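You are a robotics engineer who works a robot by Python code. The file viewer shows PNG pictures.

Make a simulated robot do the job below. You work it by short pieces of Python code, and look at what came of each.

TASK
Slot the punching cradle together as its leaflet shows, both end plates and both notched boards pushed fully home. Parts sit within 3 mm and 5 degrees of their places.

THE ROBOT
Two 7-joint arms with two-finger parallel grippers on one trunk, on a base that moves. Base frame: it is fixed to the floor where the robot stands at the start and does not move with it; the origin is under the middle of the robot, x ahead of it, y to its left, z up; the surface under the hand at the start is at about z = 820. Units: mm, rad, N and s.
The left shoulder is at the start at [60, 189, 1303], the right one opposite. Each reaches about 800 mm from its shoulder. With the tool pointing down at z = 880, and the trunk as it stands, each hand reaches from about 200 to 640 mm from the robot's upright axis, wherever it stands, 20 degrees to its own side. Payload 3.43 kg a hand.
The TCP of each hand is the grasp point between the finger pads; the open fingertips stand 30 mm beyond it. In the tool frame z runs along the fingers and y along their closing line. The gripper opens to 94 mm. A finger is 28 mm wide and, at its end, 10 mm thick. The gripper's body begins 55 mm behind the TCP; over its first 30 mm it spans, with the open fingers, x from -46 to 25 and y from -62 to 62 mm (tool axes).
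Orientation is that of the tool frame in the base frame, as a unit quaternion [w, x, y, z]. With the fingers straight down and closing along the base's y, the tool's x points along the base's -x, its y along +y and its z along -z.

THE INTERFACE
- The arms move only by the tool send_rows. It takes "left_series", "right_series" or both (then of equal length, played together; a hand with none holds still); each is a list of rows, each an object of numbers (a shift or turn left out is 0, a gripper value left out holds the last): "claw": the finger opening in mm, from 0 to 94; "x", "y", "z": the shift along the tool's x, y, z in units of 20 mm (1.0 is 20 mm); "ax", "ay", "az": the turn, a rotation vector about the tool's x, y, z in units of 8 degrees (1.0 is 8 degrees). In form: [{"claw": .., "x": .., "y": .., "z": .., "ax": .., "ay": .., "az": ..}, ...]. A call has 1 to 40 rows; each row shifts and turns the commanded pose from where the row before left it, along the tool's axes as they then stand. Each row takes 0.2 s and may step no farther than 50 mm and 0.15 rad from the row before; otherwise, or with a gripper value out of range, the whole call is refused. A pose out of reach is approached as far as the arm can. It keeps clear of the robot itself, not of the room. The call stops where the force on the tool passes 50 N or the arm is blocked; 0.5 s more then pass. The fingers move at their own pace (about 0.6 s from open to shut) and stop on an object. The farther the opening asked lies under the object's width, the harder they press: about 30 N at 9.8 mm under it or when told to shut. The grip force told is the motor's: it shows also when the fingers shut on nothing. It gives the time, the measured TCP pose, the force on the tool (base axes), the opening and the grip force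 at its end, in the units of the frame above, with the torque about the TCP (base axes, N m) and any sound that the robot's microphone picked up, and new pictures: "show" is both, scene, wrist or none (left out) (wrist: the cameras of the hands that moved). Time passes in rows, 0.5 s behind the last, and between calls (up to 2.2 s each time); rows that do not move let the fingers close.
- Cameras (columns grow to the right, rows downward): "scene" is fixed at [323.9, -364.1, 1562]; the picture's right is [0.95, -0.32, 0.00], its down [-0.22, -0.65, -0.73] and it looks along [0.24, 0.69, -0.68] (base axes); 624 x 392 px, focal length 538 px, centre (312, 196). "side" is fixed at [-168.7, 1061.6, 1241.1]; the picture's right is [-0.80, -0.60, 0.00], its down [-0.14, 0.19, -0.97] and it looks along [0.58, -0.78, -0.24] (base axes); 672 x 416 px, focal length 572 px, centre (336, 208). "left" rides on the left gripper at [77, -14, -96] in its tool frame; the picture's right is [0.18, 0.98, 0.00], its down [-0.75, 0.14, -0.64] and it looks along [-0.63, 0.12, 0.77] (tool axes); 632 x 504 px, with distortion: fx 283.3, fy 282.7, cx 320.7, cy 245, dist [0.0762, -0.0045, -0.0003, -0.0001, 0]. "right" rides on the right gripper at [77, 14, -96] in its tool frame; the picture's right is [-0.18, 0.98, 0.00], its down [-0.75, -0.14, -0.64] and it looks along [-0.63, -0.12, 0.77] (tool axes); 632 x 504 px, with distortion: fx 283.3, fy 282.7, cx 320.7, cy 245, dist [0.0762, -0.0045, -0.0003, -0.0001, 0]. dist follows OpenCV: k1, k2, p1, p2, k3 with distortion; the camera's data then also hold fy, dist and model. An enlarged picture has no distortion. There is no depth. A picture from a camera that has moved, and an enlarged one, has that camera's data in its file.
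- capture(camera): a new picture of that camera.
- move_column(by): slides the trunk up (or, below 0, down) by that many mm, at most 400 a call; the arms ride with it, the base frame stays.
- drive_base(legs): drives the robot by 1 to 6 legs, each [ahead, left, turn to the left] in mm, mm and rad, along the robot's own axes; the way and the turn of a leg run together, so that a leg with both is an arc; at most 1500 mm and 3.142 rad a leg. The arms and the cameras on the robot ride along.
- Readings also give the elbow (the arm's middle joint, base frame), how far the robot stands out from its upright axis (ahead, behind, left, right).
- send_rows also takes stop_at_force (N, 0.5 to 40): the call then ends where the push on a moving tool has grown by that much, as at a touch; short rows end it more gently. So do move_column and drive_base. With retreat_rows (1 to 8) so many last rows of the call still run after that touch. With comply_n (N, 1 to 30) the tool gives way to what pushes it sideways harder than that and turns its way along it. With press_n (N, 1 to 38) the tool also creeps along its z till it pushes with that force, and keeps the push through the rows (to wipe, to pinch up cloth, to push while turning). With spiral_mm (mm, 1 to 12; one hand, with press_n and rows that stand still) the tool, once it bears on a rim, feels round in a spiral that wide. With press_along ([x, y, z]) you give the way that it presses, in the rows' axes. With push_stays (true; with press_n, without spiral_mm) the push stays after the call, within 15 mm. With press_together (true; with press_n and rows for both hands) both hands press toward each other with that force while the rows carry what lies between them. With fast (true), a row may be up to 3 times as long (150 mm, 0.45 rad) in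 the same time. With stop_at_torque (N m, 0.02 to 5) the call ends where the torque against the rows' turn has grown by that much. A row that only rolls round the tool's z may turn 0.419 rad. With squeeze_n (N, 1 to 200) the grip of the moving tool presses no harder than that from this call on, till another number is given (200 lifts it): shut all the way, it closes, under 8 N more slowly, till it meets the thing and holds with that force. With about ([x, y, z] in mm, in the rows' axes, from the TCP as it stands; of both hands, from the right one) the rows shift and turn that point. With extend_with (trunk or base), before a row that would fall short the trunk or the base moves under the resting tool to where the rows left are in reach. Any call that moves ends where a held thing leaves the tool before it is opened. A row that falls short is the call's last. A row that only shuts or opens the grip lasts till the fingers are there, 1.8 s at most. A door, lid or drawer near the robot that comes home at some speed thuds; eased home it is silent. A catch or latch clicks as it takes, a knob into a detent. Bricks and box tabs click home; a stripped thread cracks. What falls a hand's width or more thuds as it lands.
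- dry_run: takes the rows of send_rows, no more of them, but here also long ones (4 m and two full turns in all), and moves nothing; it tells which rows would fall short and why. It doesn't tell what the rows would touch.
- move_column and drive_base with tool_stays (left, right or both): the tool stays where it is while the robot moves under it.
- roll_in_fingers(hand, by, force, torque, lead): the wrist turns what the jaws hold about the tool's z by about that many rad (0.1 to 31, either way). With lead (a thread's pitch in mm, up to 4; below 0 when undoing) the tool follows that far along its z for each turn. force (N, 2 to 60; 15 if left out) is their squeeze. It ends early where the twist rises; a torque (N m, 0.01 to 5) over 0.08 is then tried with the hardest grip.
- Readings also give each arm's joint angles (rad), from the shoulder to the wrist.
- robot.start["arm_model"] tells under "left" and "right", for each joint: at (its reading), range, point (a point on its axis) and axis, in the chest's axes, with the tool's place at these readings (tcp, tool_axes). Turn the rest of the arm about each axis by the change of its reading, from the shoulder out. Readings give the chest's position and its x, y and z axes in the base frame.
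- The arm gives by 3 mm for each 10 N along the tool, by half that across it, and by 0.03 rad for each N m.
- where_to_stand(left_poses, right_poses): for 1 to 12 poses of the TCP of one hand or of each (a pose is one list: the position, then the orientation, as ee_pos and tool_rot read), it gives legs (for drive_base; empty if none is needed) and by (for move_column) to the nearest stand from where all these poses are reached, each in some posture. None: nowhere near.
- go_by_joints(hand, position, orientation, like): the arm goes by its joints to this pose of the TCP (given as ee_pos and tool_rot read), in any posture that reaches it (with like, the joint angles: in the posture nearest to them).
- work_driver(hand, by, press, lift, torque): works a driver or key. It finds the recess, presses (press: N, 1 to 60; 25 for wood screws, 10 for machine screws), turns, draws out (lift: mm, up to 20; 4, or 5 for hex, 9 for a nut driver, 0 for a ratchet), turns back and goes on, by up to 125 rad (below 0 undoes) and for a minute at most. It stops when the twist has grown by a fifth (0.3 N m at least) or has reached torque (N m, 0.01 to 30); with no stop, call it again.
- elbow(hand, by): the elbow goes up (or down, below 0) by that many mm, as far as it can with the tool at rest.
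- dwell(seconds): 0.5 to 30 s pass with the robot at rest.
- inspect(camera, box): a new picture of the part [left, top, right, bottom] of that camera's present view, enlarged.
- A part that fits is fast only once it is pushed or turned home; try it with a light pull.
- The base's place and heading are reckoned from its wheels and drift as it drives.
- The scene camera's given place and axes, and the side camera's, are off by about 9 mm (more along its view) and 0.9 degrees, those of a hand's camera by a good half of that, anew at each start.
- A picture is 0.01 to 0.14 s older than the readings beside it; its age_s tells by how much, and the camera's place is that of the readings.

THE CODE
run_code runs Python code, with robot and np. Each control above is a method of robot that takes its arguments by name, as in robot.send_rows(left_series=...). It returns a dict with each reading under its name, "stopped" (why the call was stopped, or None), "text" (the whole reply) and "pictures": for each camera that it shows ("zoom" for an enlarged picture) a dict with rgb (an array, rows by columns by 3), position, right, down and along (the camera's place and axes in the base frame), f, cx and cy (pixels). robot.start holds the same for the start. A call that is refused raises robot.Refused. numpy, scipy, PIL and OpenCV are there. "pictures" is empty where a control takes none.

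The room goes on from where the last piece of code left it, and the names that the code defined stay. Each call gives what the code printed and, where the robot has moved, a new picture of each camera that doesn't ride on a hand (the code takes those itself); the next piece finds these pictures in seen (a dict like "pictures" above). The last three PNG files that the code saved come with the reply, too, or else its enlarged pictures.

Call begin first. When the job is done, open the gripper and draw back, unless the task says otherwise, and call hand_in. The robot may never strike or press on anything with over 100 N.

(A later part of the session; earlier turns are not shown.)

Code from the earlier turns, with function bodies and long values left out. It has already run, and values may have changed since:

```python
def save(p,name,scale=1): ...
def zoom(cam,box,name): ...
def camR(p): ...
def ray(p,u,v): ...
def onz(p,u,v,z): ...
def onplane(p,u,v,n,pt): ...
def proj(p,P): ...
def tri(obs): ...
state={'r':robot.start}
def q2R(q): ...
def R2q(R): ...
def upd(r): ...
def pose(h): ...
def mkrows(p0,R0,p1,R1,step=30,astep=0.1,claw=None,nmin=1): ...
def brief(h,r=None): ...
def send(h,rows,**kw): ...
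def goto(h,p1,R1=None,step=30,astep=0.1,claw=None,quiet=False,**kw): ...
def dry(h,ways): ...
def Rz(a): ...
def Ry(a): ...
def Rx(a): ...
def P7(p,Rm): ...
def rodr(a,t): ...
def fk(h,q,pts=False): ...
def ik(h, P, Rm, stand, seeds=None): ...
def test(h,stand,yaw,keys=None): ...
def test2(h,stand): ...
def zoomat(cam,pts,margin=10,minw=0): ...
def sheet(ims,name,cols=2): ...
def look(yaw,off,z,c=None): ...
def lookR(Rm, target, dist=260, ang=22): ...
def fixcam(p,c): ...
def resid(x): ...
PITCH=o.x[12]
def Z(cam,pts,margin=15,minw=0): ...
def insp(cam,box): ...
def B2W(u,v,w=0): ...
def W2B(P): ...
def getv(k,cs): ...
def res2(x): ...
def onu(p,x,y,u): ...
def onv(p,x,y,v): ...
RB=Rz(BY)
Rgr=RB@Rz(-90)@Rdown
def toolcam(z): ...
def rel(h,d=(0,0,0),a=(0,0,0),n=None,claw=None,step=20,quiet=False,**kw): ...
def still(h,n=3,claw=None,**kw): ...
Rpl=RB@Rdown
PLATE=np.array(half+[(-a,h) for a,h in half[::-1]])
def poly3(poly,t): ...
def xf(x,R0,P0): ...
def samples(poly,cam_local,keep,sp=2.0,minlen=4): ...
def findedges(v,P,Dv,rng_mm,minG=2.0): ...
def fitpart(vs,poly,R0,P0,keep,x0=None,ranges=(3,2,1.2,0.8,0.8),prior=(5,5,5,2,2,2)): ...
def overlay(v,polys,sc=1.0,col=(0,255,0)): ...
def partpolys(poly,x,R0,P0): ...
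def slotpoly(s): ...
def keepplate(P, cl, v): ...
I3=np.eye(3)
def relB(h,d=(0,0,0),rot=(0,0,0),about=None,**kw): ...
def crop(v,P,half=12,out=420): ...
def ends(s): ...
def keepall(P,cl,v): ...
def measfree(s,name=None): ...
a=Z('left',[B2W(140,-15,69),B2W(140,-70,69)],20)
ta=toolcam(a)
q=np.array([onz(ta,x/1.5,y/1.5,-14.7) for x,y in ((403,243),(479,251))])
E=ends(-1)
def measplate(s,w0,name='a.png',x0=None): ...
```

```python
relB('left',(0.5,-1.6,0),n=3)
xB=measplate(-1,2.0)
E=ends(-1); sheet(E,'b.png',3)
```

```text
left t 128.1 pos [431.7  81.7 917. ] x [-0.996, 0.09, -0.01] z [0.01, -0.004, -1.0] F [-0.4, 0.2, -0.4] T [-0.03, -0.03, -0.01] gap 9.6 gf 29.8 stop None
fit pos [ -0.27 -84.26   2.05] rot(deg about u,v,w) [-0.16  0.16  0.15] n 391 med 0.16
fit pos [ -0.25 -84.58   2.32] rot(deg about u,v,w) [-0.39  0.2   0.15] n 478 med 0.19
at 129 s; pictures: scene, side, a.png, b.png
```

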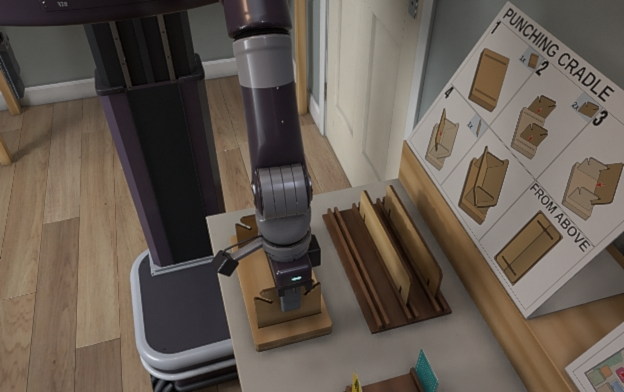

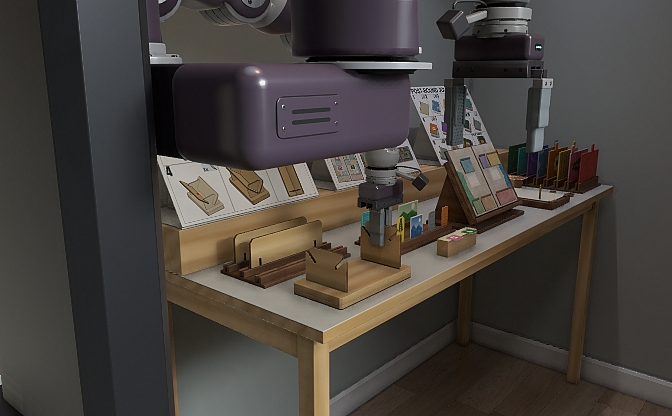

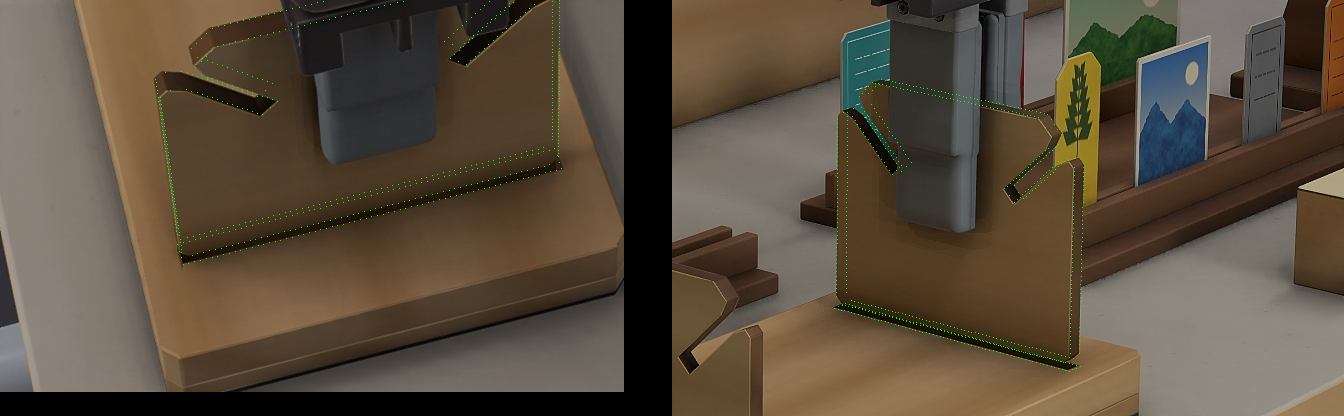

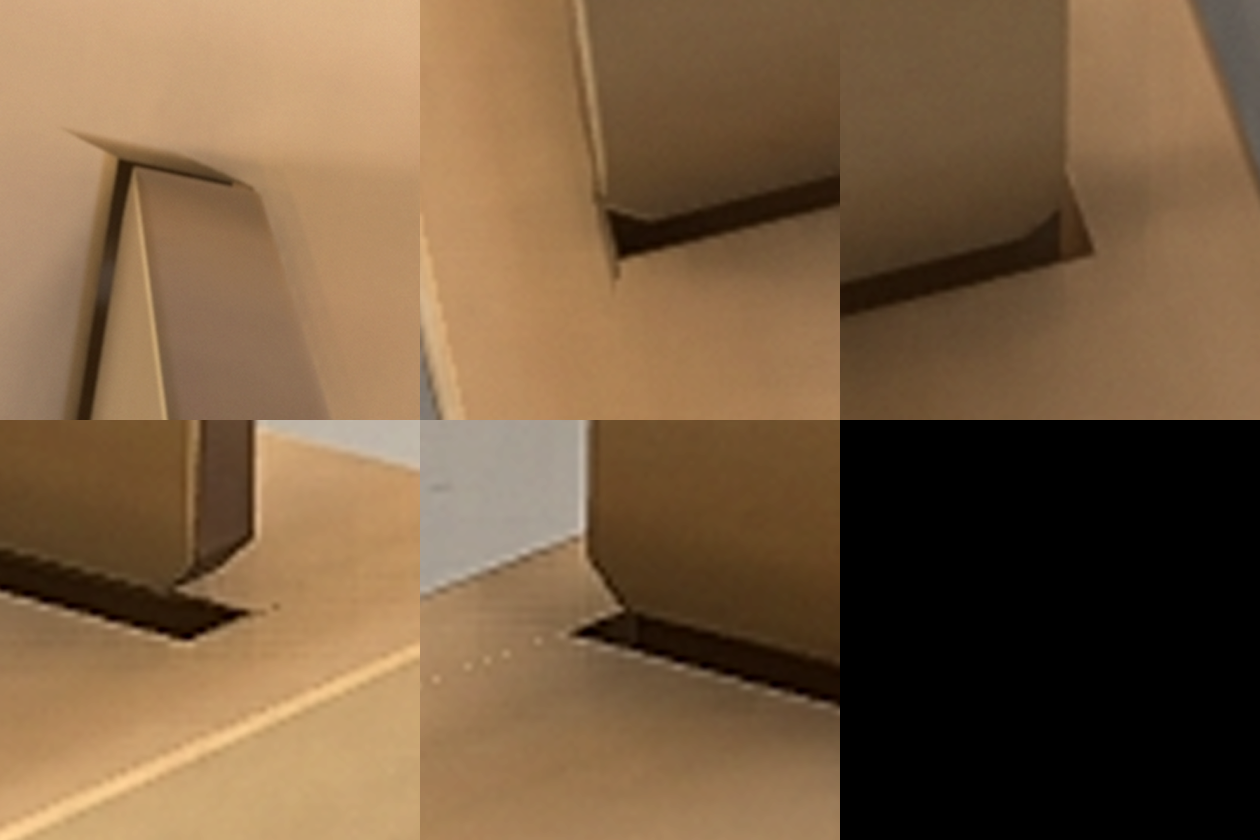

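```python
relB('left',(0.4,-0.2,-0.8),n=2)
r=relB('left',(0,0,-7),n=10,stop_at_force=6)
if not r['stopped']:
    r=relB('left',(0,0,-14),n=14,stop_at_force=15)
w=W2B(pose('left')[0])[2]-71; print(w)
xB=measplate(-1,w)
E=ends(-1); sheet(E,'b.png',3)
```

```text
left t 129.1 pos [432.3  80.2 915.2] x [-0.996, 0.088, -0.008] z [0.008, -0.006, -1.0] F [0.0, 0.0, -0.5] T [-0.02, -0.02, -0.01] gap 9.6 gf 29.7 stop None
left t 131.0 pos [431.7  79.4 914.3] x [-0.996, 0.092, -0.006] z [0.006, -0.006, -1.0] F [-1.6, -0.8, 0.1] T [0.01, 0.0, -0.02] gap 9.6 gf 30.4 stop stopped in row 7 (left hand): the force on the tool changed by as much as was asked; the commanded pose now lies on the row's line, as far along as the tool got
-0.5683753626435646
fit pos [ -0.02 -85.65  -0.11] rot(deg about u,v,w) [-0.08  0.24  0.16] n 386 med 0.16
at 132 s; pictures: scene, side, a.png, b.png
```

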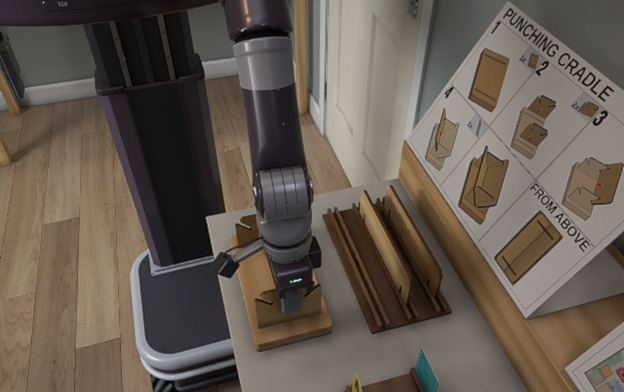

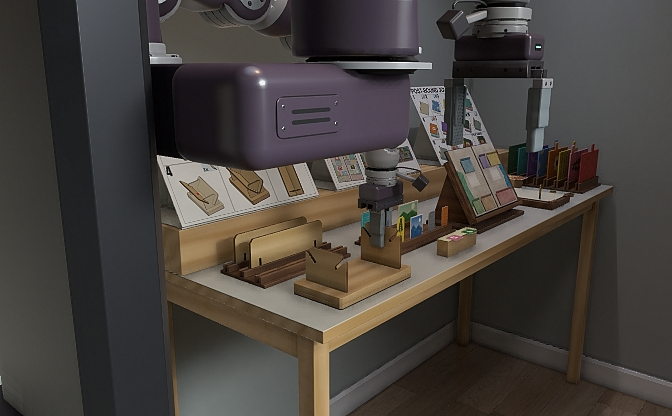

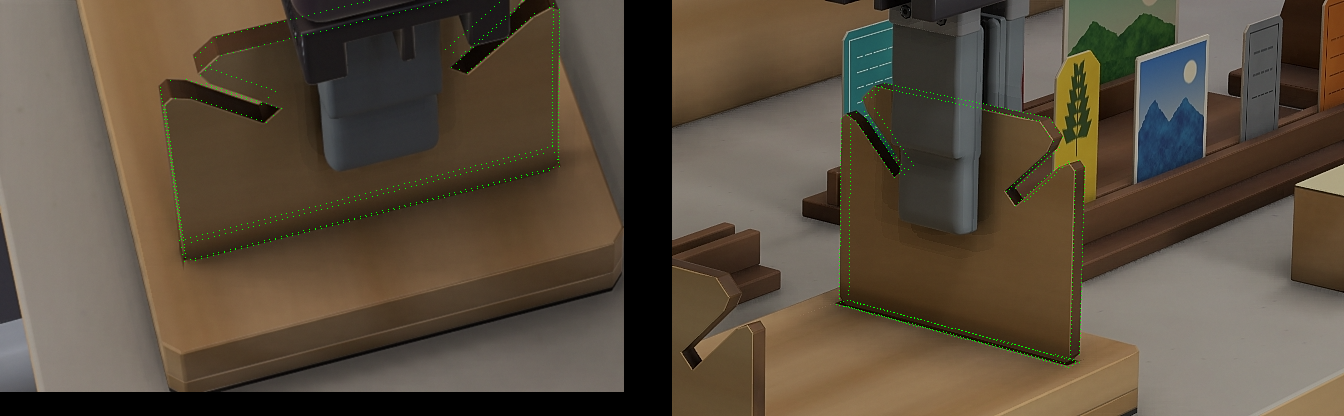

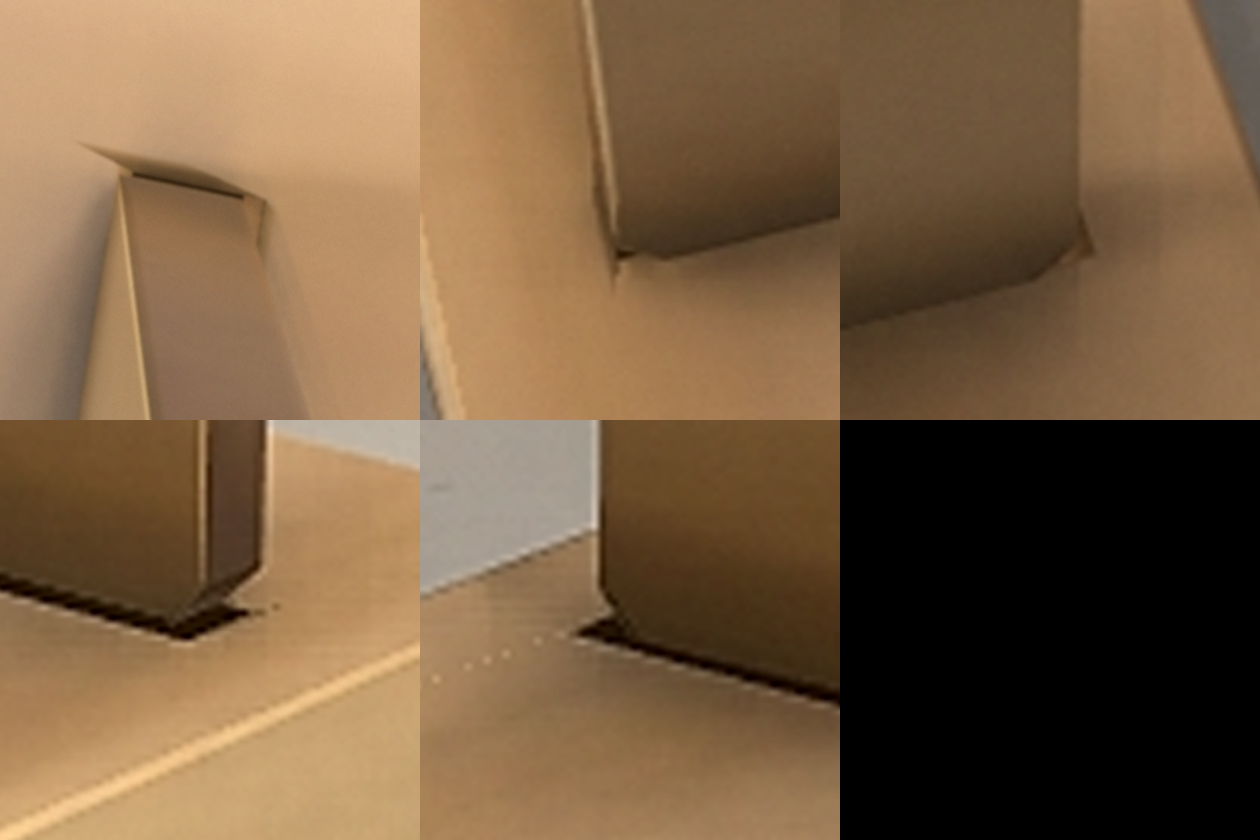

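```python
p,Rt=pose('left'); d=Rt.T@RB@np.array([0,1.2,0])/8/20
rows=[{'x':0.0}]*3+[dict(x=float(d[0]),y=float(d[1]),z=0.0)]*8+[{'x':0.0}]*3
r=send('left',[dict(x) for x in rows],press_n=4); brief('left')
w=W2B(pose('left')[0])[2]-71; print(w)
xB=measplate(-1,w)
E=ends(-1); sheet(E,'b.png',3)
```

```text
left t 134.6 pos [431.9  79.9 914.2] x [-0.996, 0.088, -0.004] z [0.004, -0.004, -1.0] F [-0.5, -0.3, 3.7] T [-0.02, 0.07, 0.02] gap 9.6 gf 29.5 stop None
-0.6683753626434736
fit pos [  0.03 -85.2   -0.23] rot(deg about u,v,w) [-0.13  0.34  0.22] n 386 med 0.15
at 135 s; pictures: scene, side, a.png, b.png
```

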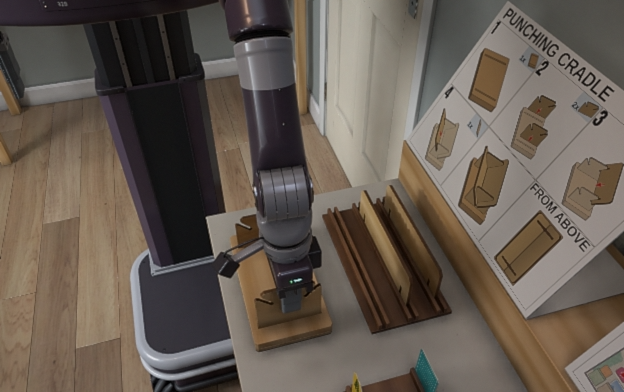

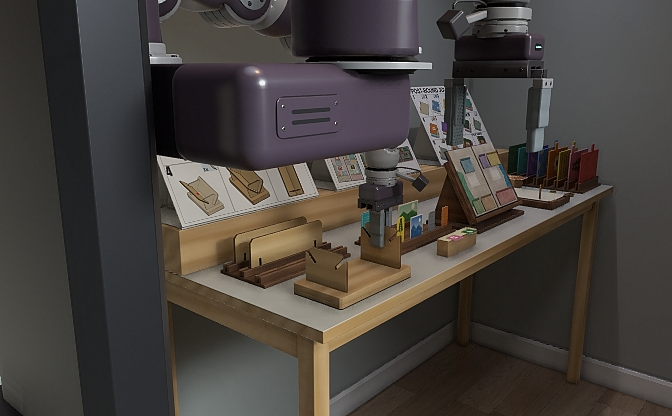

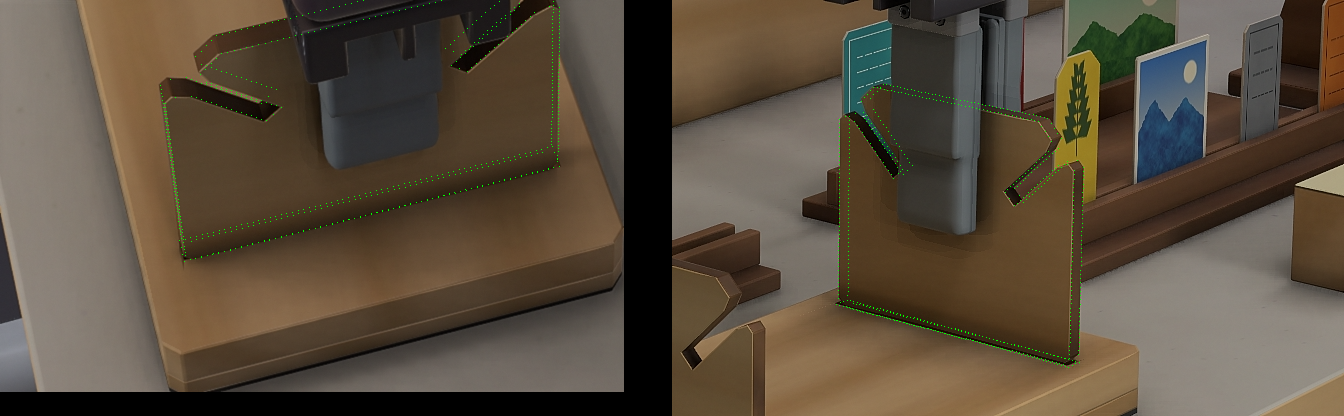

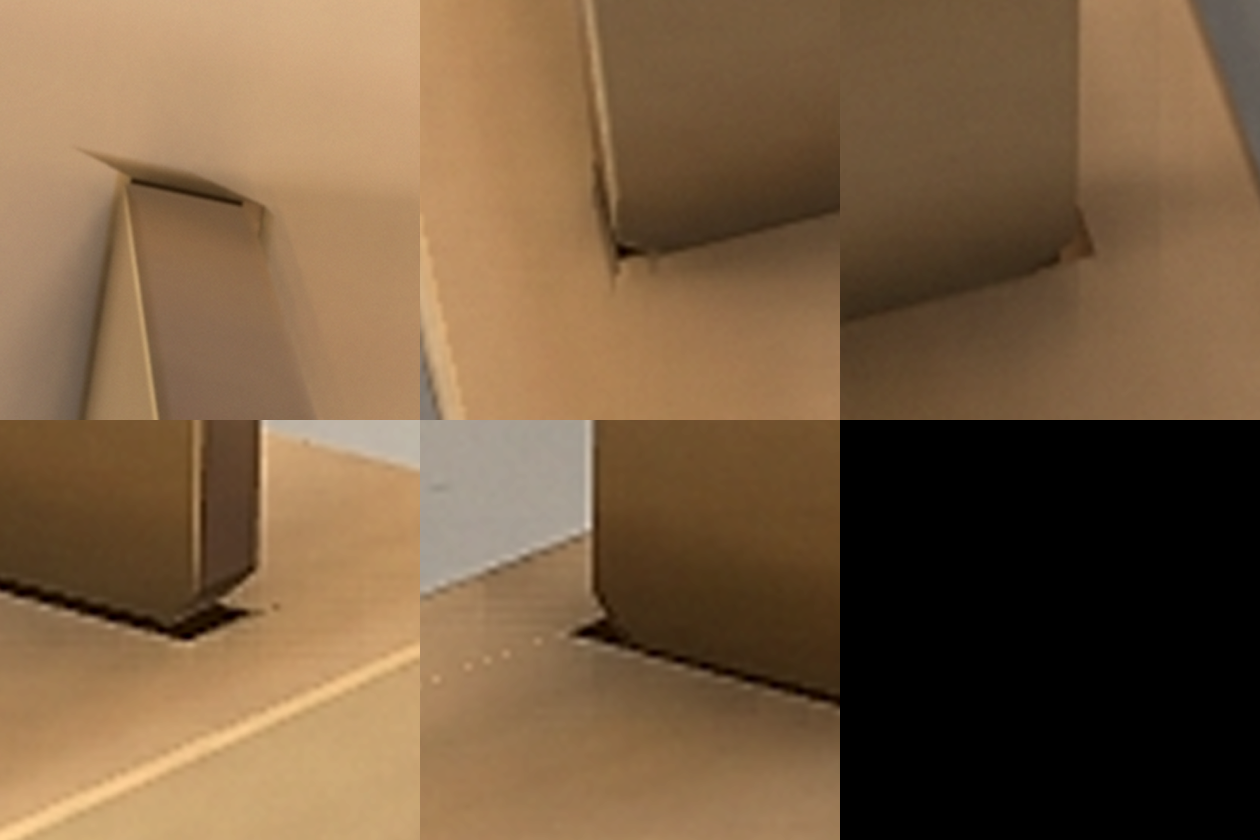

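```python
rows=[dict(x=float(d[0]),y=float(d[1]),z=0.0)]*7+[{'x':0.0}]*4
r=send('left',[dict(x) for x in rows],press_n=4); brief('left')
w=W2B(pose('left')[0])[2]-70.6; print(w)
xB=measplate(-1,w)
E=ends(-1); sheet(E,'b.png',3)
```

```text
left t 137.5 pos [431.   81.6 908.6] x [-0.996, 0.09, -0.01] z [0.01, -0.0, -1.0] F [1.2, -0.3, -0.3] T [-0.03, -0.07, 0.0] gap 9.6 gf 30.3 stop None
-5.868375362643491
fit pos [  0.07 -84.32  -5.68] rot(deg about u,v,w) [0.03 0.1  0.16] n 368 med 0.16
at 138 s; pictures: scene, side, a.png, b.png
```

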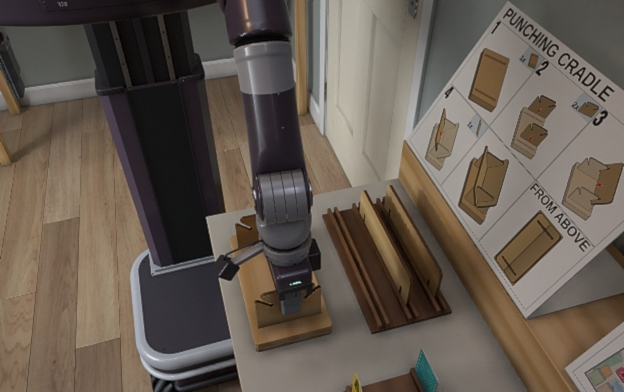

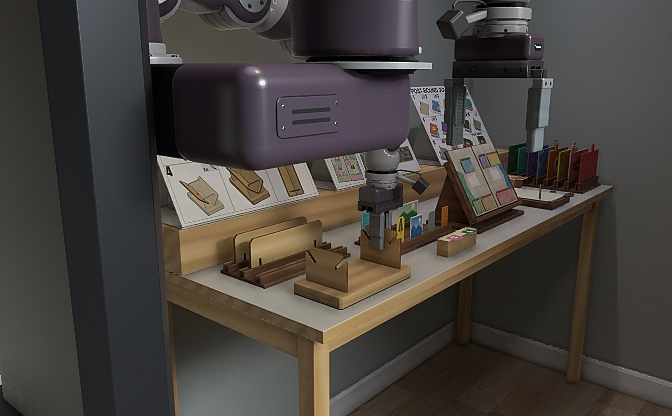

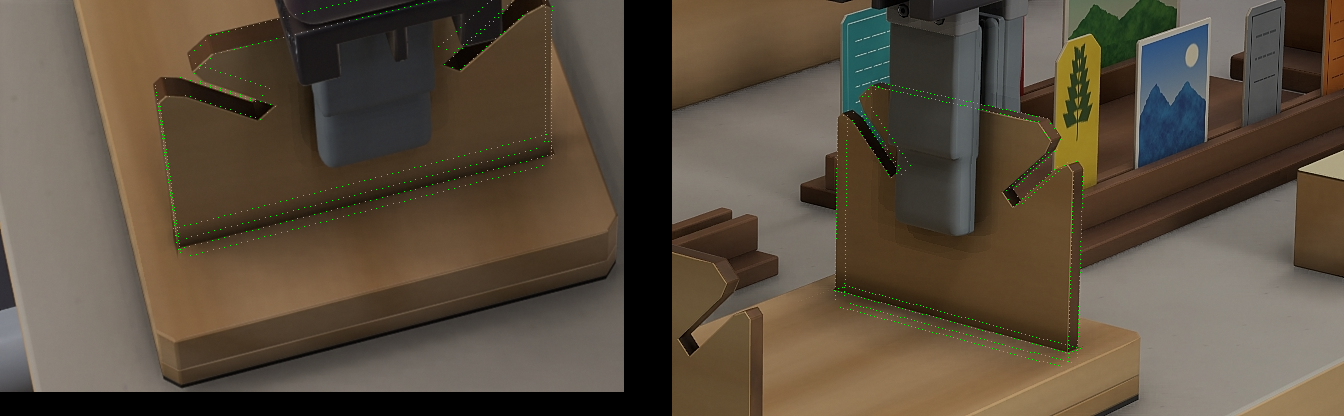

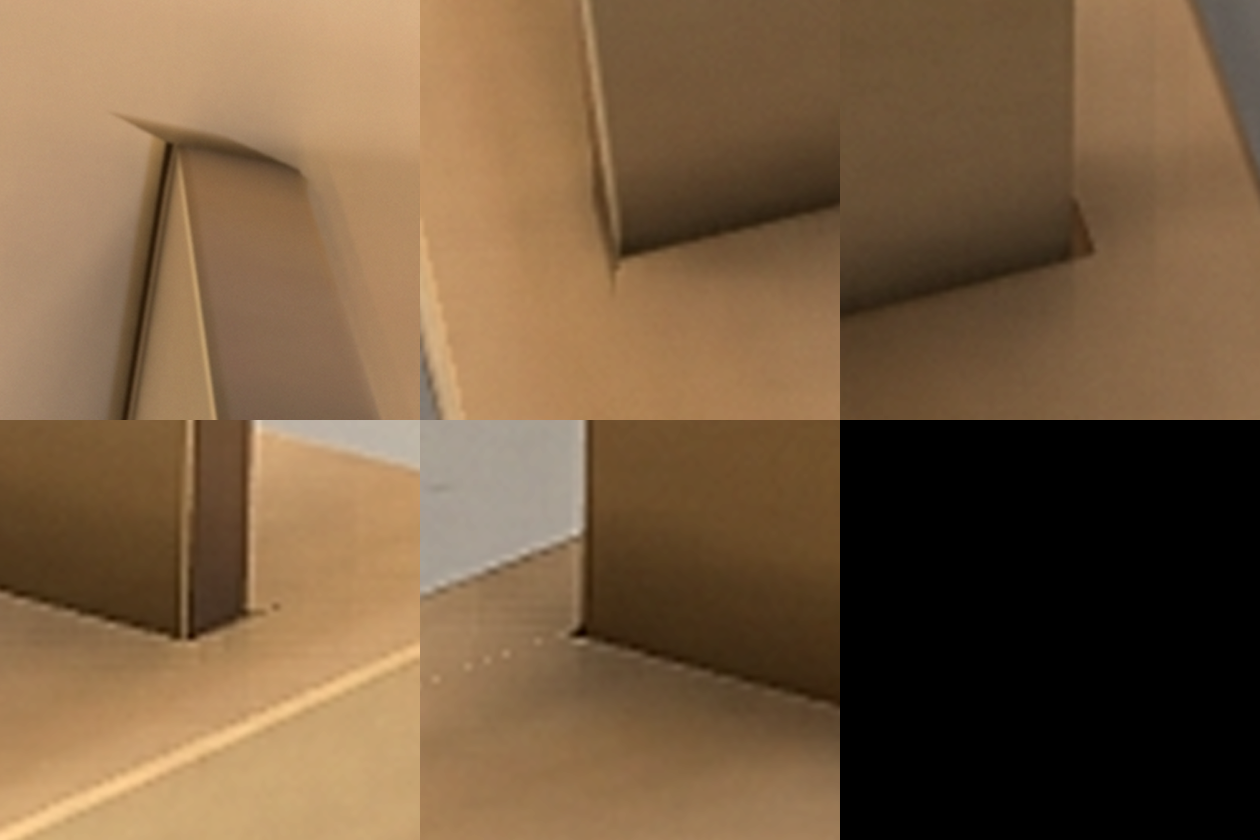

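```python
r=relB('left',(0.3,-0.2,-15),n=15,stop_at_force=15)
xB=measplate(-1,-14.3)
r=still('left',10,press_n=22); print(r['text'].split('chest axes')[1])
xB=measplate(-1,-14.3)
def unload():
    p,Rt=pose('left')
    for i in range(6):
        f=-np.array(state['r']['left_force'])@Rt[:,2]
        if f<4.5: break
        rel('left',(0,0,-min(4,max(1,(f-3)*0.25))),n=3)
if abs(xB[2])<1:
    unload()
    still('left',3,claw=28)
    rel('left',(0,0,-85),n=5)
    goto('left',B2W(190.4,-0.6,150),Rgr)
    xA=measfree(1,'b.png'); xB=measfree(-1,'a.png')
```

```text
left t 141.8 pos [430.4  80.2 900.4] x [-0.996, 0.09, -0.006] z [0.006, -0.0, -1.0] F [0.0, -0.1, 0.9] T [-0.05, 0.02, -0.01] gap 9.6 gf 29.4 stop stopped in row 15 (left hand): the force on the tool changed by as much as was asked; the commanded pose now lies on the row's line, as far along as the tool got
fit pos [ -0.05 -84.6  -14.09] rot(deg about u,v,w) [-0.07  0.24  0.34] n 340 med 0.16
left t 144.4 pos [430.9  80.6 900.3] x [-0.996, 0.09, -0.008] z [0.008, -0.002, -1.0] F [4.0, 2.0, 21.1] T [0.13, 0.05, -0.02] gap 9.6 gf 29.5 stop None
: [[-0.0677, -0.9977, 0.0005], [0.9977, -0.0677, 0.0002], [-0.0001, 0.0005, 1.0]]
fit pos [ -0.16 -84.86 -14.3 ] rot(deg about u,v,w) [0.48 0.28 0.13] n 341 med 0.17
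left t 145.6 pos [431.   80.3 898.5] x [-0.996, 0.09, -0.008] z [0.008, -0.004, -1.0] F [-0.5, -0.4, 13.2] T [0.01, 0.05, -0.01] gap 9.6 gf 30.2 stop None
left t 146.4 pos [431.   80.1 898.6] x [-0.996, 0.09, -0.008] z [0.008, -0.002, -1.0] F [0.1, -0.7, 6.5] T [-0.02, 0.07, -0.01] gap 9.6 gf 29.7 stop None
left t 147.1 pos [431.   80.2 898.6] x [-0.996, 0.088, -0.006] z [0.006, -0.002, -1.0] F [0.1, 1.0, 7.3] T [0.0, 0.09, -0.02] gap 9.6 gf 29.9 stop None
left t 147.9 pos [431.   80.5 898.6] x [-0.996, 0.088, -0.006] z [0.006, -0.002, -1.0] F [0.9, -1.0, 2.1] T [-0.07, 0.08, 0.04] gap 9.6 gf 29.5 stop None
left t 149.0 pos [432.2  81.4 899.3] x [-0.996, 0.088, -0.006] z [0.006, -0.0, -1.0] F [-0.8, 0.5, -0.1] T [0.0, 0.02, -0.07] gap 28.5 gf 0.1 stop None
left t 150.5 pos [429.9  81.6 984.1] x [-0.996, 0.088, -0.006] z [0.006, -0.002, -1.0] F [-0.2, -0.2, -0.4] T [-0.03, 0.0, 0.01] gap 28.5 gf 0.0 stop None
left t 154.7 pos [628.2 148.3 992.4] x [0.093, 0.996, 0.004] z [0.002, 0.004, -1.0] F [-0.2, 0.4, -0.5] T [0.04, 0.02, -0.01] gap 28.5 gf 0.0 stop None
fit pos [  0.48  85.04 -14.21] rot(deg about u,v,w) [-0.34  0.26 -0.01] n 491 med 0.14
fit pos [ -0.01 -84.78 -14.  ] rot(deg about u,v,w) [0.   0.2  0.15] n 462 med 0.15
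at 155 s; pictures: scene, side, b.png, a.png
```

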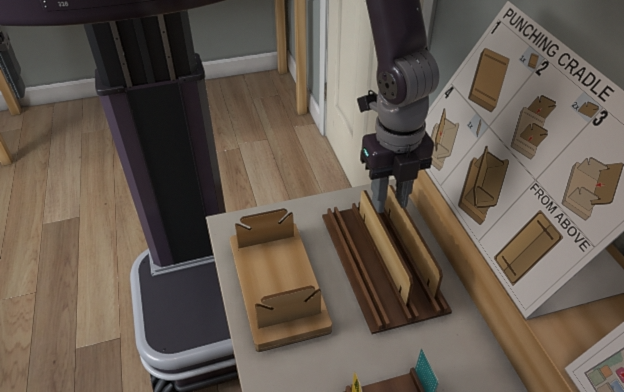

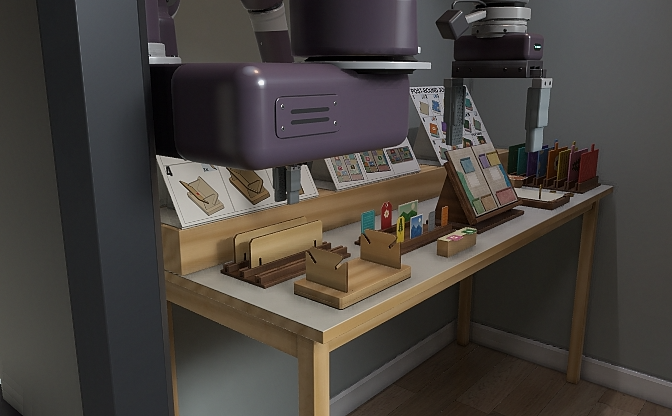

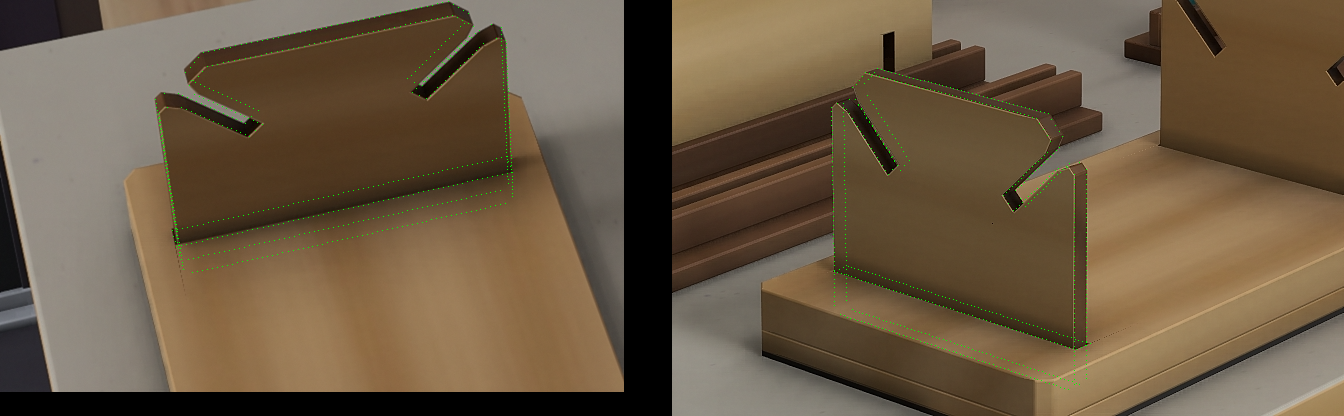

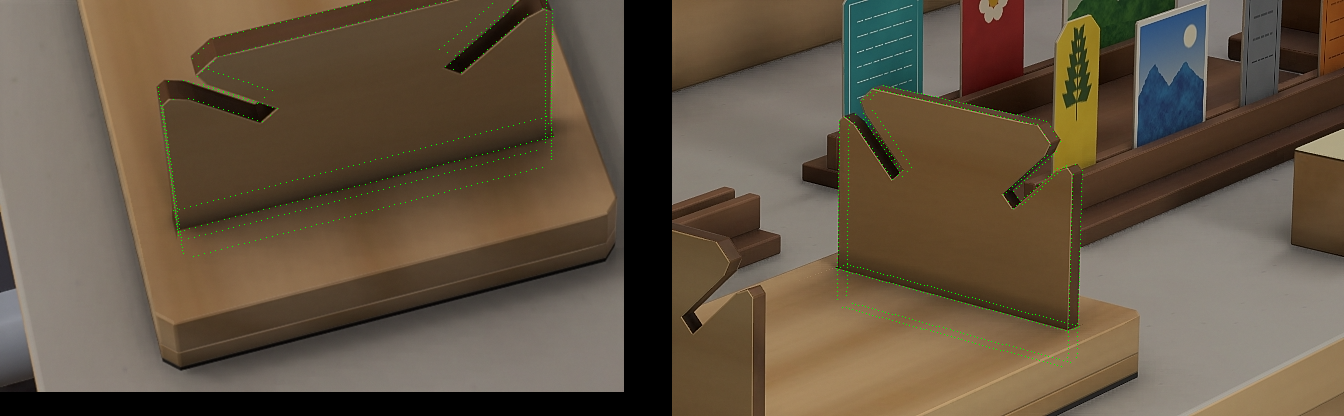

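```python
def Rv(a): return RB@Ry(a)@RB.T
def boardTCP(side,s):  # s: distance drawn out from home; TCP 60 mm up from the notched edge
    k=(60+s)*np.sqrt(.5); return B2W(side*(3.5+k),0,20+k)
st=(331,655,-93.9,1352)
for side in (1,-1):
    for s in (0,65,90):
        print(side,s,[(round(m,2),np.round(q,2).tolist()) for m,q in ik('left',boardTCP(side,s),Rv(45*side)@Rgr,st)[:3]])
dry('left',[(B2W(110,0,170),Rgr),(boardTCP(1,90),Rv(45)@Rgr),(boardTCP(1,0),Rv(45)@Rgr)])
dry('left',[(B2W(-80,0,190),Rgr),(boardTCP(-1,90),Rv(-45)@Rgr),(boardTCP(-1,0),Rv(-45)@Rgr)])
goto('left',B2W(190.4,-0.6,110),Rgr); upd(robot.dwell(seconds=0.5))
a=Z('left',[B2W(190,70,59),B2W(190,-70,59)],20); save(a,'a.png',1.5); print(W2B(pose('left')[0]))
```

```text
1 0 [(0.56, [0.32, 1.63, 0.11, 1.0, -2.22, -0.99, 2.04])]
1 65 [(0.55, [0.42, 1.49, 0.14, 1.05, -2.31, -1.05, 2.06])]
1 90 [(0.51, [0.45, 1.44, 0.15, 1.05, -2.35, -1.09, 2.07])]
-1 0 [(0.46, [-0.52, 1.73, 0.08, 0.74, 2.4, -1.16, -2.13])]
-1 65 [(0.39, [-0.6, 1.62, 0.1, 0.76, 2.47, -1.25, -2.15])]
-1 90 [(0.37, [-0.63, 1.59, 0.09, 0.75, 2.49, -1.29, -2.16])]
4 left hand would fall short: row 3, 4 (row 3: joint 6 at its end (1 is at the shoulder); short by 5.0 mm and 0.105 rad; another posture of the arm reaches the last pose; with extend_with the robot looks for a place from which the rows are in reach)
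5 left hand would fall short: row 4, 5 (row 4: joint 6 at its end (1 is at the shoulder); short by 20.0 mm and 0.227 rad; another posture of the arm reaches the last pose; with extend_with the robot looks for a place from which the rows are in reach)
left t 155.6 pos [626.4 147.4 955. ] x [0.095, 0.996, -0.003] z [-0.006, -0.003, -1.0] F [0.1, 0.1, -0.3] T [0.01, 0.0, -0.05] gap 28.5 gf 0.0 stop None
[189.39  -1.65 111.43]
at 156 s; pictures: scene, side, a.png
```

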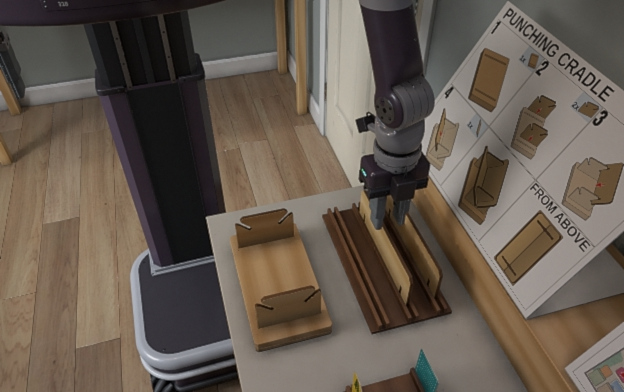

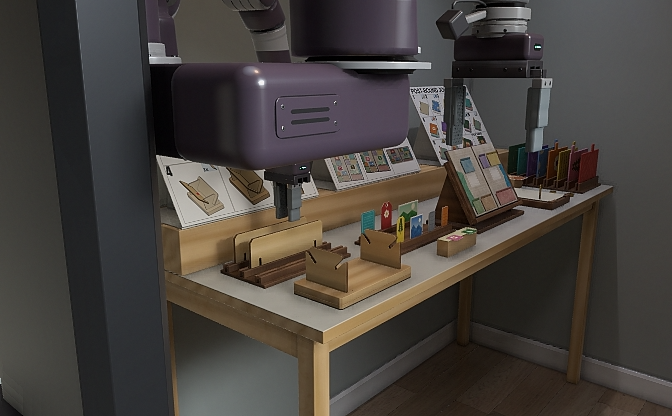

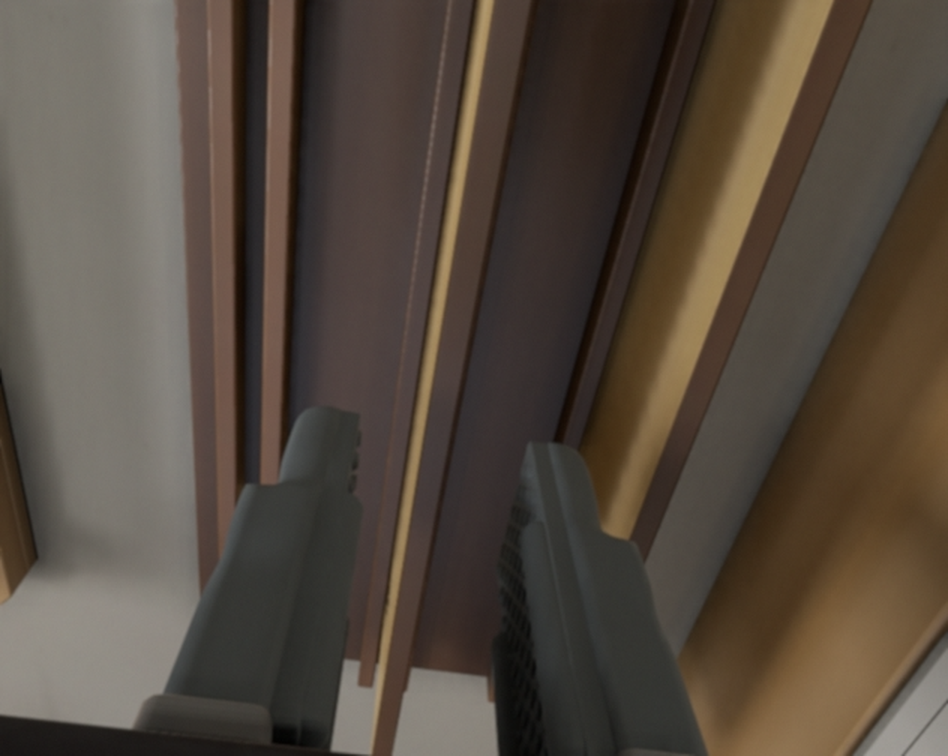

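```python
ta=toolcam(a)
q=np.array([onz(ta,x/1.5,y/1.5,52.3) for x,y in ((495,2),(536,2),(379,748),(397,748))]); print(q)
A_=np.polyfit([q[:2,0].mean(),q[2:,0].mean()],[q[:2,1].mean(),q[2:,1].mean()],1); print(np.degrees(A_[0]),A_[1])
rel('left',(0.8,A_[1]-0.3,0),(0,0,np.degrees(A_[0])),n=2)
rel('left',(0,0,52.3+15),stop_at_force=6)
upd(robot.dwell(seconds=0.5))
a=Z('left',[B2W(190,70,59),B2W(190,-10,59)],20); save(a,'a.png',1.5); print(W2B(pose('left')[0]))
```

```text
[[ 71.27  -2.68  52.3 ]
 [ 72.37   3.43  52.3 ]
 [-97.91  -0.23  52.3 ]
 [-97.05   4.88  52.3 ]]
-0.6585223352337396 1.2044221182747208
left t 156.9 pos [625.5 148.3 956.2] x [0.078, 0.997, -0.001] z [0.001, -0.001, -1.0] F [-0.8, 0.2, 1.1] T [-0.02, -0.02, 0.0] gap 28.5 gf 0.0 stop None
left t 160.0 pos [627.9 146.9 887.1] x [0.081, 0.997, -0.001] z [0.001, -0.001, -1.0] F [0.3, -0.2, 0.3] T [0.02, 0.0, 0.01] gap 28.5 gf 0.1 stop None
[190.9   -1.72  43.43]
at 160 s; pictures: scene, side, a.png
```

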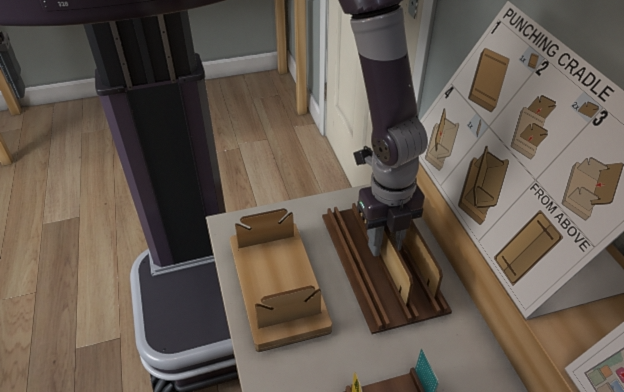

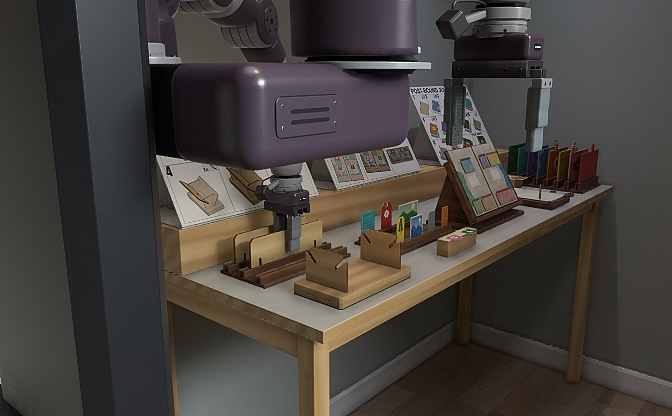

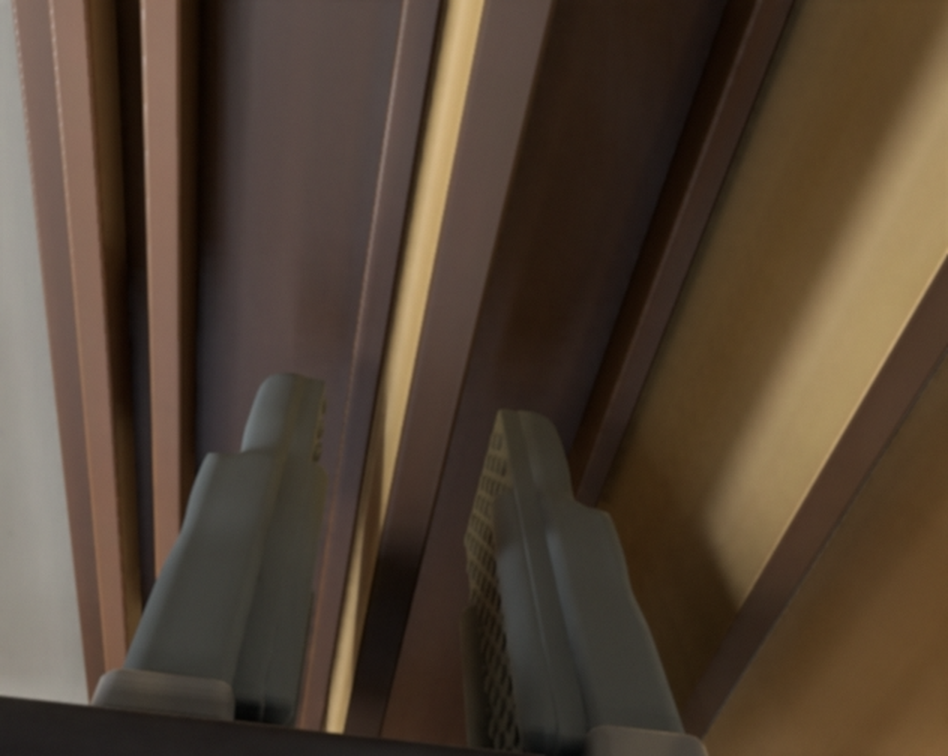

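```python
ta=toolcam(a)
q=np.array([onz(ta,x/1.5,y/1.5,-15.5) for x,y in ((486,2),(553,2),(345,730),(381,732))]); print(q)
yc=q[:,1].mean()
if abs(yc)<1.2:
    still('left',2,claw=12)
    still('left',3,claw=0)
    upd(robot.dwell(seconds=0.5)); brief('left')
    if np.linalg.norm(state['r']['left_force'])<10:
        r=rel('left',(0,0,-25),n=5,stop_at_force=12)
        if not r['stopped']:
            rel('left',(0,0,-85),n=6)
            upd(robot.dwell(seconds=0.5))
            pts=[B2W(190,v,w) for v in(-115,115) for w in (90,175)]
            b=Z('scene',pts,5); c=Z('side',pts,5); sheet([b,c],'a.png',1)
```

```text
[[ 69.03  -3.87 -15.5 ]
 [ 70.02   1.66 -15.5 ]
 [-23.28  -4.75 -15.5 ]
 [-22.8    0.84 -15.5 ]]
at 160 s; pictures: none, as the robot has not moved
```

```python
rel('left',(0.5,-1.1,0),(0,0,0.3),n=2)
still('left',2,claw=13)
print(state['r']['left_force'])
still('left',3,claw=0)
upd(robot.dwell(seconds=0.5)); brief('left')
if np.linalg.norm(state['r']['left_force'])<10:
    r=rel('left',(0,0,-25),n=5,stop_at_force=12)
    if not r['stopped']:
        rel('left',(0,0,-75),n=6)
        upd(robot.dwell(seconds=0.5))
        pts=[B2W(190,v,w) for v in(-115,115) for w in (80,165)]
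        b=Z('scene',pts,5); c=Z('side',pts,5); sheet([b,c],'a.png',1)
```

```text
left t 161.4 pos [628.5 148.8 887.9] x [0.081, 0.997, -0.001] z [0.001, -0.001, -1.0] F [1.3, 0.0, 0.4] T [-0.02, -0.02, 0.0] gap 28.5 gf 0.1 stop None
left t 162.1 pos [627.8 147.6 889.3] x [0.086, 0.996, 0.0] z [0.0, 0.0, -1.0] F [-0.2, 0.0, -0.3] T [0.0, 0.03, 0.01] gap 13.4 gf 0.0 stop None
[-0.2, 0.0, -0.3]
left t 163.1 pos [627.4 147.8 889.2] x [0.086, 0.996, 0.001] z [-0.001, 0.001, -1.0] F [-0.9, 0.3, 0.3] T [0.07, 0.01, 0.01] gap 9.7 gf 30.1 stop None
left t 163.6 pos [627.4 147.9 889.3] x [0.086, 0.996, 0.001] z [-0.001, 0.001, -1.0] F [-1.4, 0.5, 0.5] T [-0.07, 0.0, -0.02] gap 9.7 gf 29.8 stop None
left t 165.0 pos [626.8 148.4 914.5] x [0.086, 0.996, 0.001] z [0.001, 0.001, -1.0] F [0.1, -0.4, -0.5] T [0.0, -0.02, -0.01] gap 9.7 gf 30.3 stop None
left t 166.6 pos [626.9 148.4 987.9] x [0.086, 0.996, 0.0] z [0.0, 0.0, -1.0] F [-0.1, -0.6, -0.3] T [0.01, 0.0, -0.03] gap 9.6 gf 30.2 stop None
at 167 s; pictures: scene, side, a.png
```

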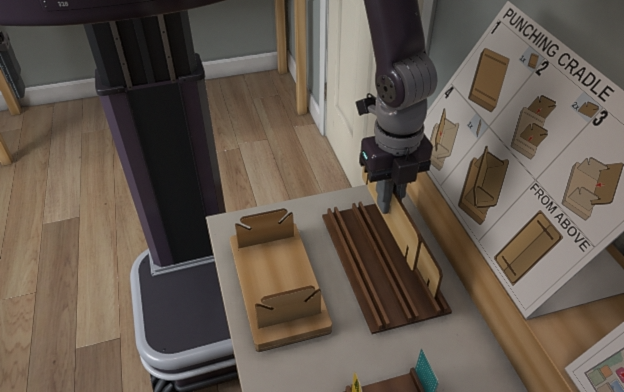

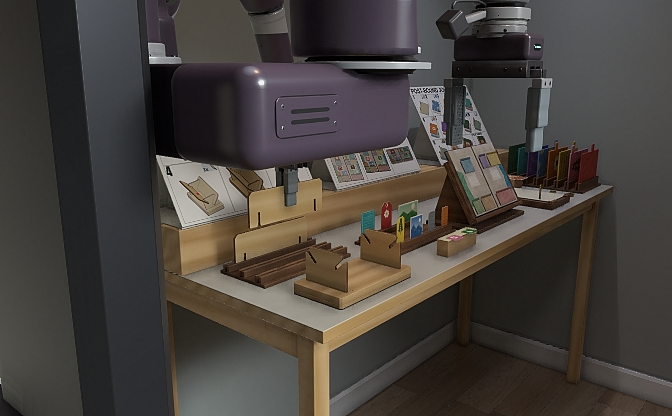

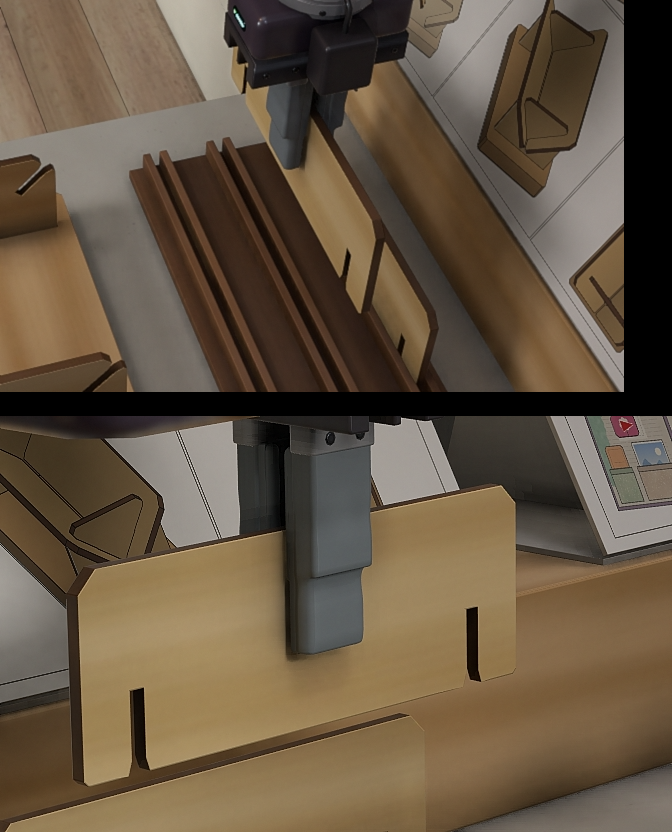

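```python
for x,y in ((93,569),(79,598),(84,780),(90,786),(129,776),(132,763),(130,690),(144,687),(146,758),(150,769),(463,686),(467,676),(466,609),(478,606),(479,672),(483,681),(511,672),(515,667),(515,503),(503,486)):
    print((x,y),onu(c,x,y-416,187.3)[1:],end='; ')
print()
q0=np.array(state['r']['left_joint angles']); print(q0)
def simj(qa,qb):
    ch=np.array(state['r']['chest position']); Rc=np.array(state['r']['chest axes']).T
    for t in np.linspace(0,1,9):
        P,Rt=fk('left',qa+(qb-qa)*t); P=Rc@P+ch; Rt=Rc@Rt
        cs=np.array([[sx*110,0,z] for sx in(-1,1) for z in(-15,60)]+[[100,-14,-96]])@Rt.T+P
        print(round(t,2),P,'min z',cs[:,2].min().round(0),'x',cs[:,0].min().round(0),cs[:,0].max().round(0),'y',cs[:,1].min().round(0),cs[:,1].max().round(0))
Pa=B2W(80,30,230); Pb=B2W(90,30,220)
qa=ik('left',Pa,Rgr,st,seeds=[q0])[0][1]; qb=ik('left',Pb,Rv(45)@Rgr,st,seeds=[[0.4,1.2,0.14,1.2,-2.3,-1.05,2.06]])[0][1]
print(qa,qb); simj(qa,qb)
```

```text
(93, 569) [102.65 157.76]; (79, 598) [109.17 148.84]; (84, 780) [109.54  85.61]; (90, 786) [106.98  82.96]; (129, 776) [89.37 82.88]; (132, 763) [87.84 87.2 ]; (130, 690) [ 87.8  113.09]; (144, 687) [ 81.41 112.97]; (146, 758) [81.4  87.69]; (150, 769) [79.71 83.41]; (463, 686) [-79.16  83.76]; (467, 676) [-81.42  87.26]; (466, 609) [-81.06 113.45]; (478, 606) [-87.75 113.51]; (479, 672) [-88.15  87.61]; (483, 681) [-90.38  83.67]; (511, 672) [-106.34   84.33]; (515, 667) [-108.65   85.9 ]; (515, 503) [-108.82  150.35]; (503, 486) [-102.03  157.89]; 
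[ 0.32  1.08  0.3   1.32 -0.    0.44 -0.34]
[ 0.08  0.77  0.27  1.73  0.    0.38 -0.11] [ 0.44  1.08  0.17  1.49 -2.3  -1.02  2.  ]
0.0 [ 519.27  189.35 1073.61] min z 1013.0 x 510.0 529.0 y 80.0 299.0
0.12 [ 551.38  146.51 1069.26] min z 991.0 x 537.0 563.0 y 28.0 263.0
0.25 [ 566.78  107.36 1070.15] min z 976.0 x 553.0 576.0 y -17.0 235.0
0.38 [ 566.83   78.41 1072.91] min z 968.0 x 560.0 572.0 y -47.0 212.0
0.5 [ 555.74   64.91 1074.77] min z 966.0 x 543.0 561.0 y -59.0 201.0
0.62 [ 539.7    70.01 1074.13] min z 969.0 x 516.0 560.0 y -53.0 205.0
0.75 [ 525.79   94.21 1070.91] min z 978.0 x 492.0 562.0 y -28.0 224.0
0.88 [ 520.64  135.26 1066.55] min z 995.0 x 480.0 574.0 y 18.0 252.0
1.0 [ 529.23  188.48 1063.61] min z 1021.0 x 477.0 596.0 y 78.0 302.0
at 167 s; pictures: none, as the robot has not moved
```

```python
hb=[(79.4,0),(81.4,4),(81.4,29.9),(87.9,29.9),(87.9,4),(89.9,0),(106.6,0),(109.1,2.5),(109.1,66.7),(102.2,74.5)]
BOARD=np.array(hb+[(-x,h) for x,h in hb[::-1]])
goto('left',B2W(190,0,200),Rgr)
Pa=B2W(80,40,255); Pb=B2W(90,40,245)
goto('left',Pa,Rgr)
qb=ik('left',Pb,Rv(45)@Rgr,st,seeds=[[0.4,1.2,0.14,1.2,-2.3,-1.05,2.06]])[0][1]
r=upd(robot.go_by_joints(hand='left',position=Pb.tolist(),orientation=R2q(Rv(45)@Rgr),like=qb.tolist())); brief('left'); print(r['left_joint angles'])
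dry('left',[(boardTCP(1,100),Rv(45)@Rgr),(boardTCP(1,0),Rv(45)@Rgr)])
```

```text
left t 168.0 pos [ 628.9  151.6 1046. ] x [0.086, 0.996, 0.001] z [0.001, 0.001, -1.0] F [-0.6, -1.0, -0.9] T [0.03, -0.06, -0.03] gap 9.6 gf 29.9 stop None
left t 169.5 pos [ 519.7  196.2 1096.8] x [0.086, 0.996, -0.002] z [-0.004, -0.001, -1.0] F [-0.3, -0.4, -0.7] T [-0.01, -0.03, -0.03] gap 9.6 gf 30.2 stop None
Traceback (most recent call last):
  File "code48", line 7, in <module>
    r=upd(robot.go_by_joints(hand='left',position=Pb.tolist(),orientation=R2q(Rv(45)@Rgr),like=qb.tolist())); brief('left'); print(r['left_joint angles'])
          ~~~~~~~~~~~~~~~~~~^^^^^^^^^^^^^^^^^^^^^^^^^^^^^^^^^^^^^^^^^^^^^^^^^^^^^^^^^^^^^^^^^^^^^^^^^^^^^^^
Refused: it found no way there; nothing moved
at 170 s; pictures: scene, side
```

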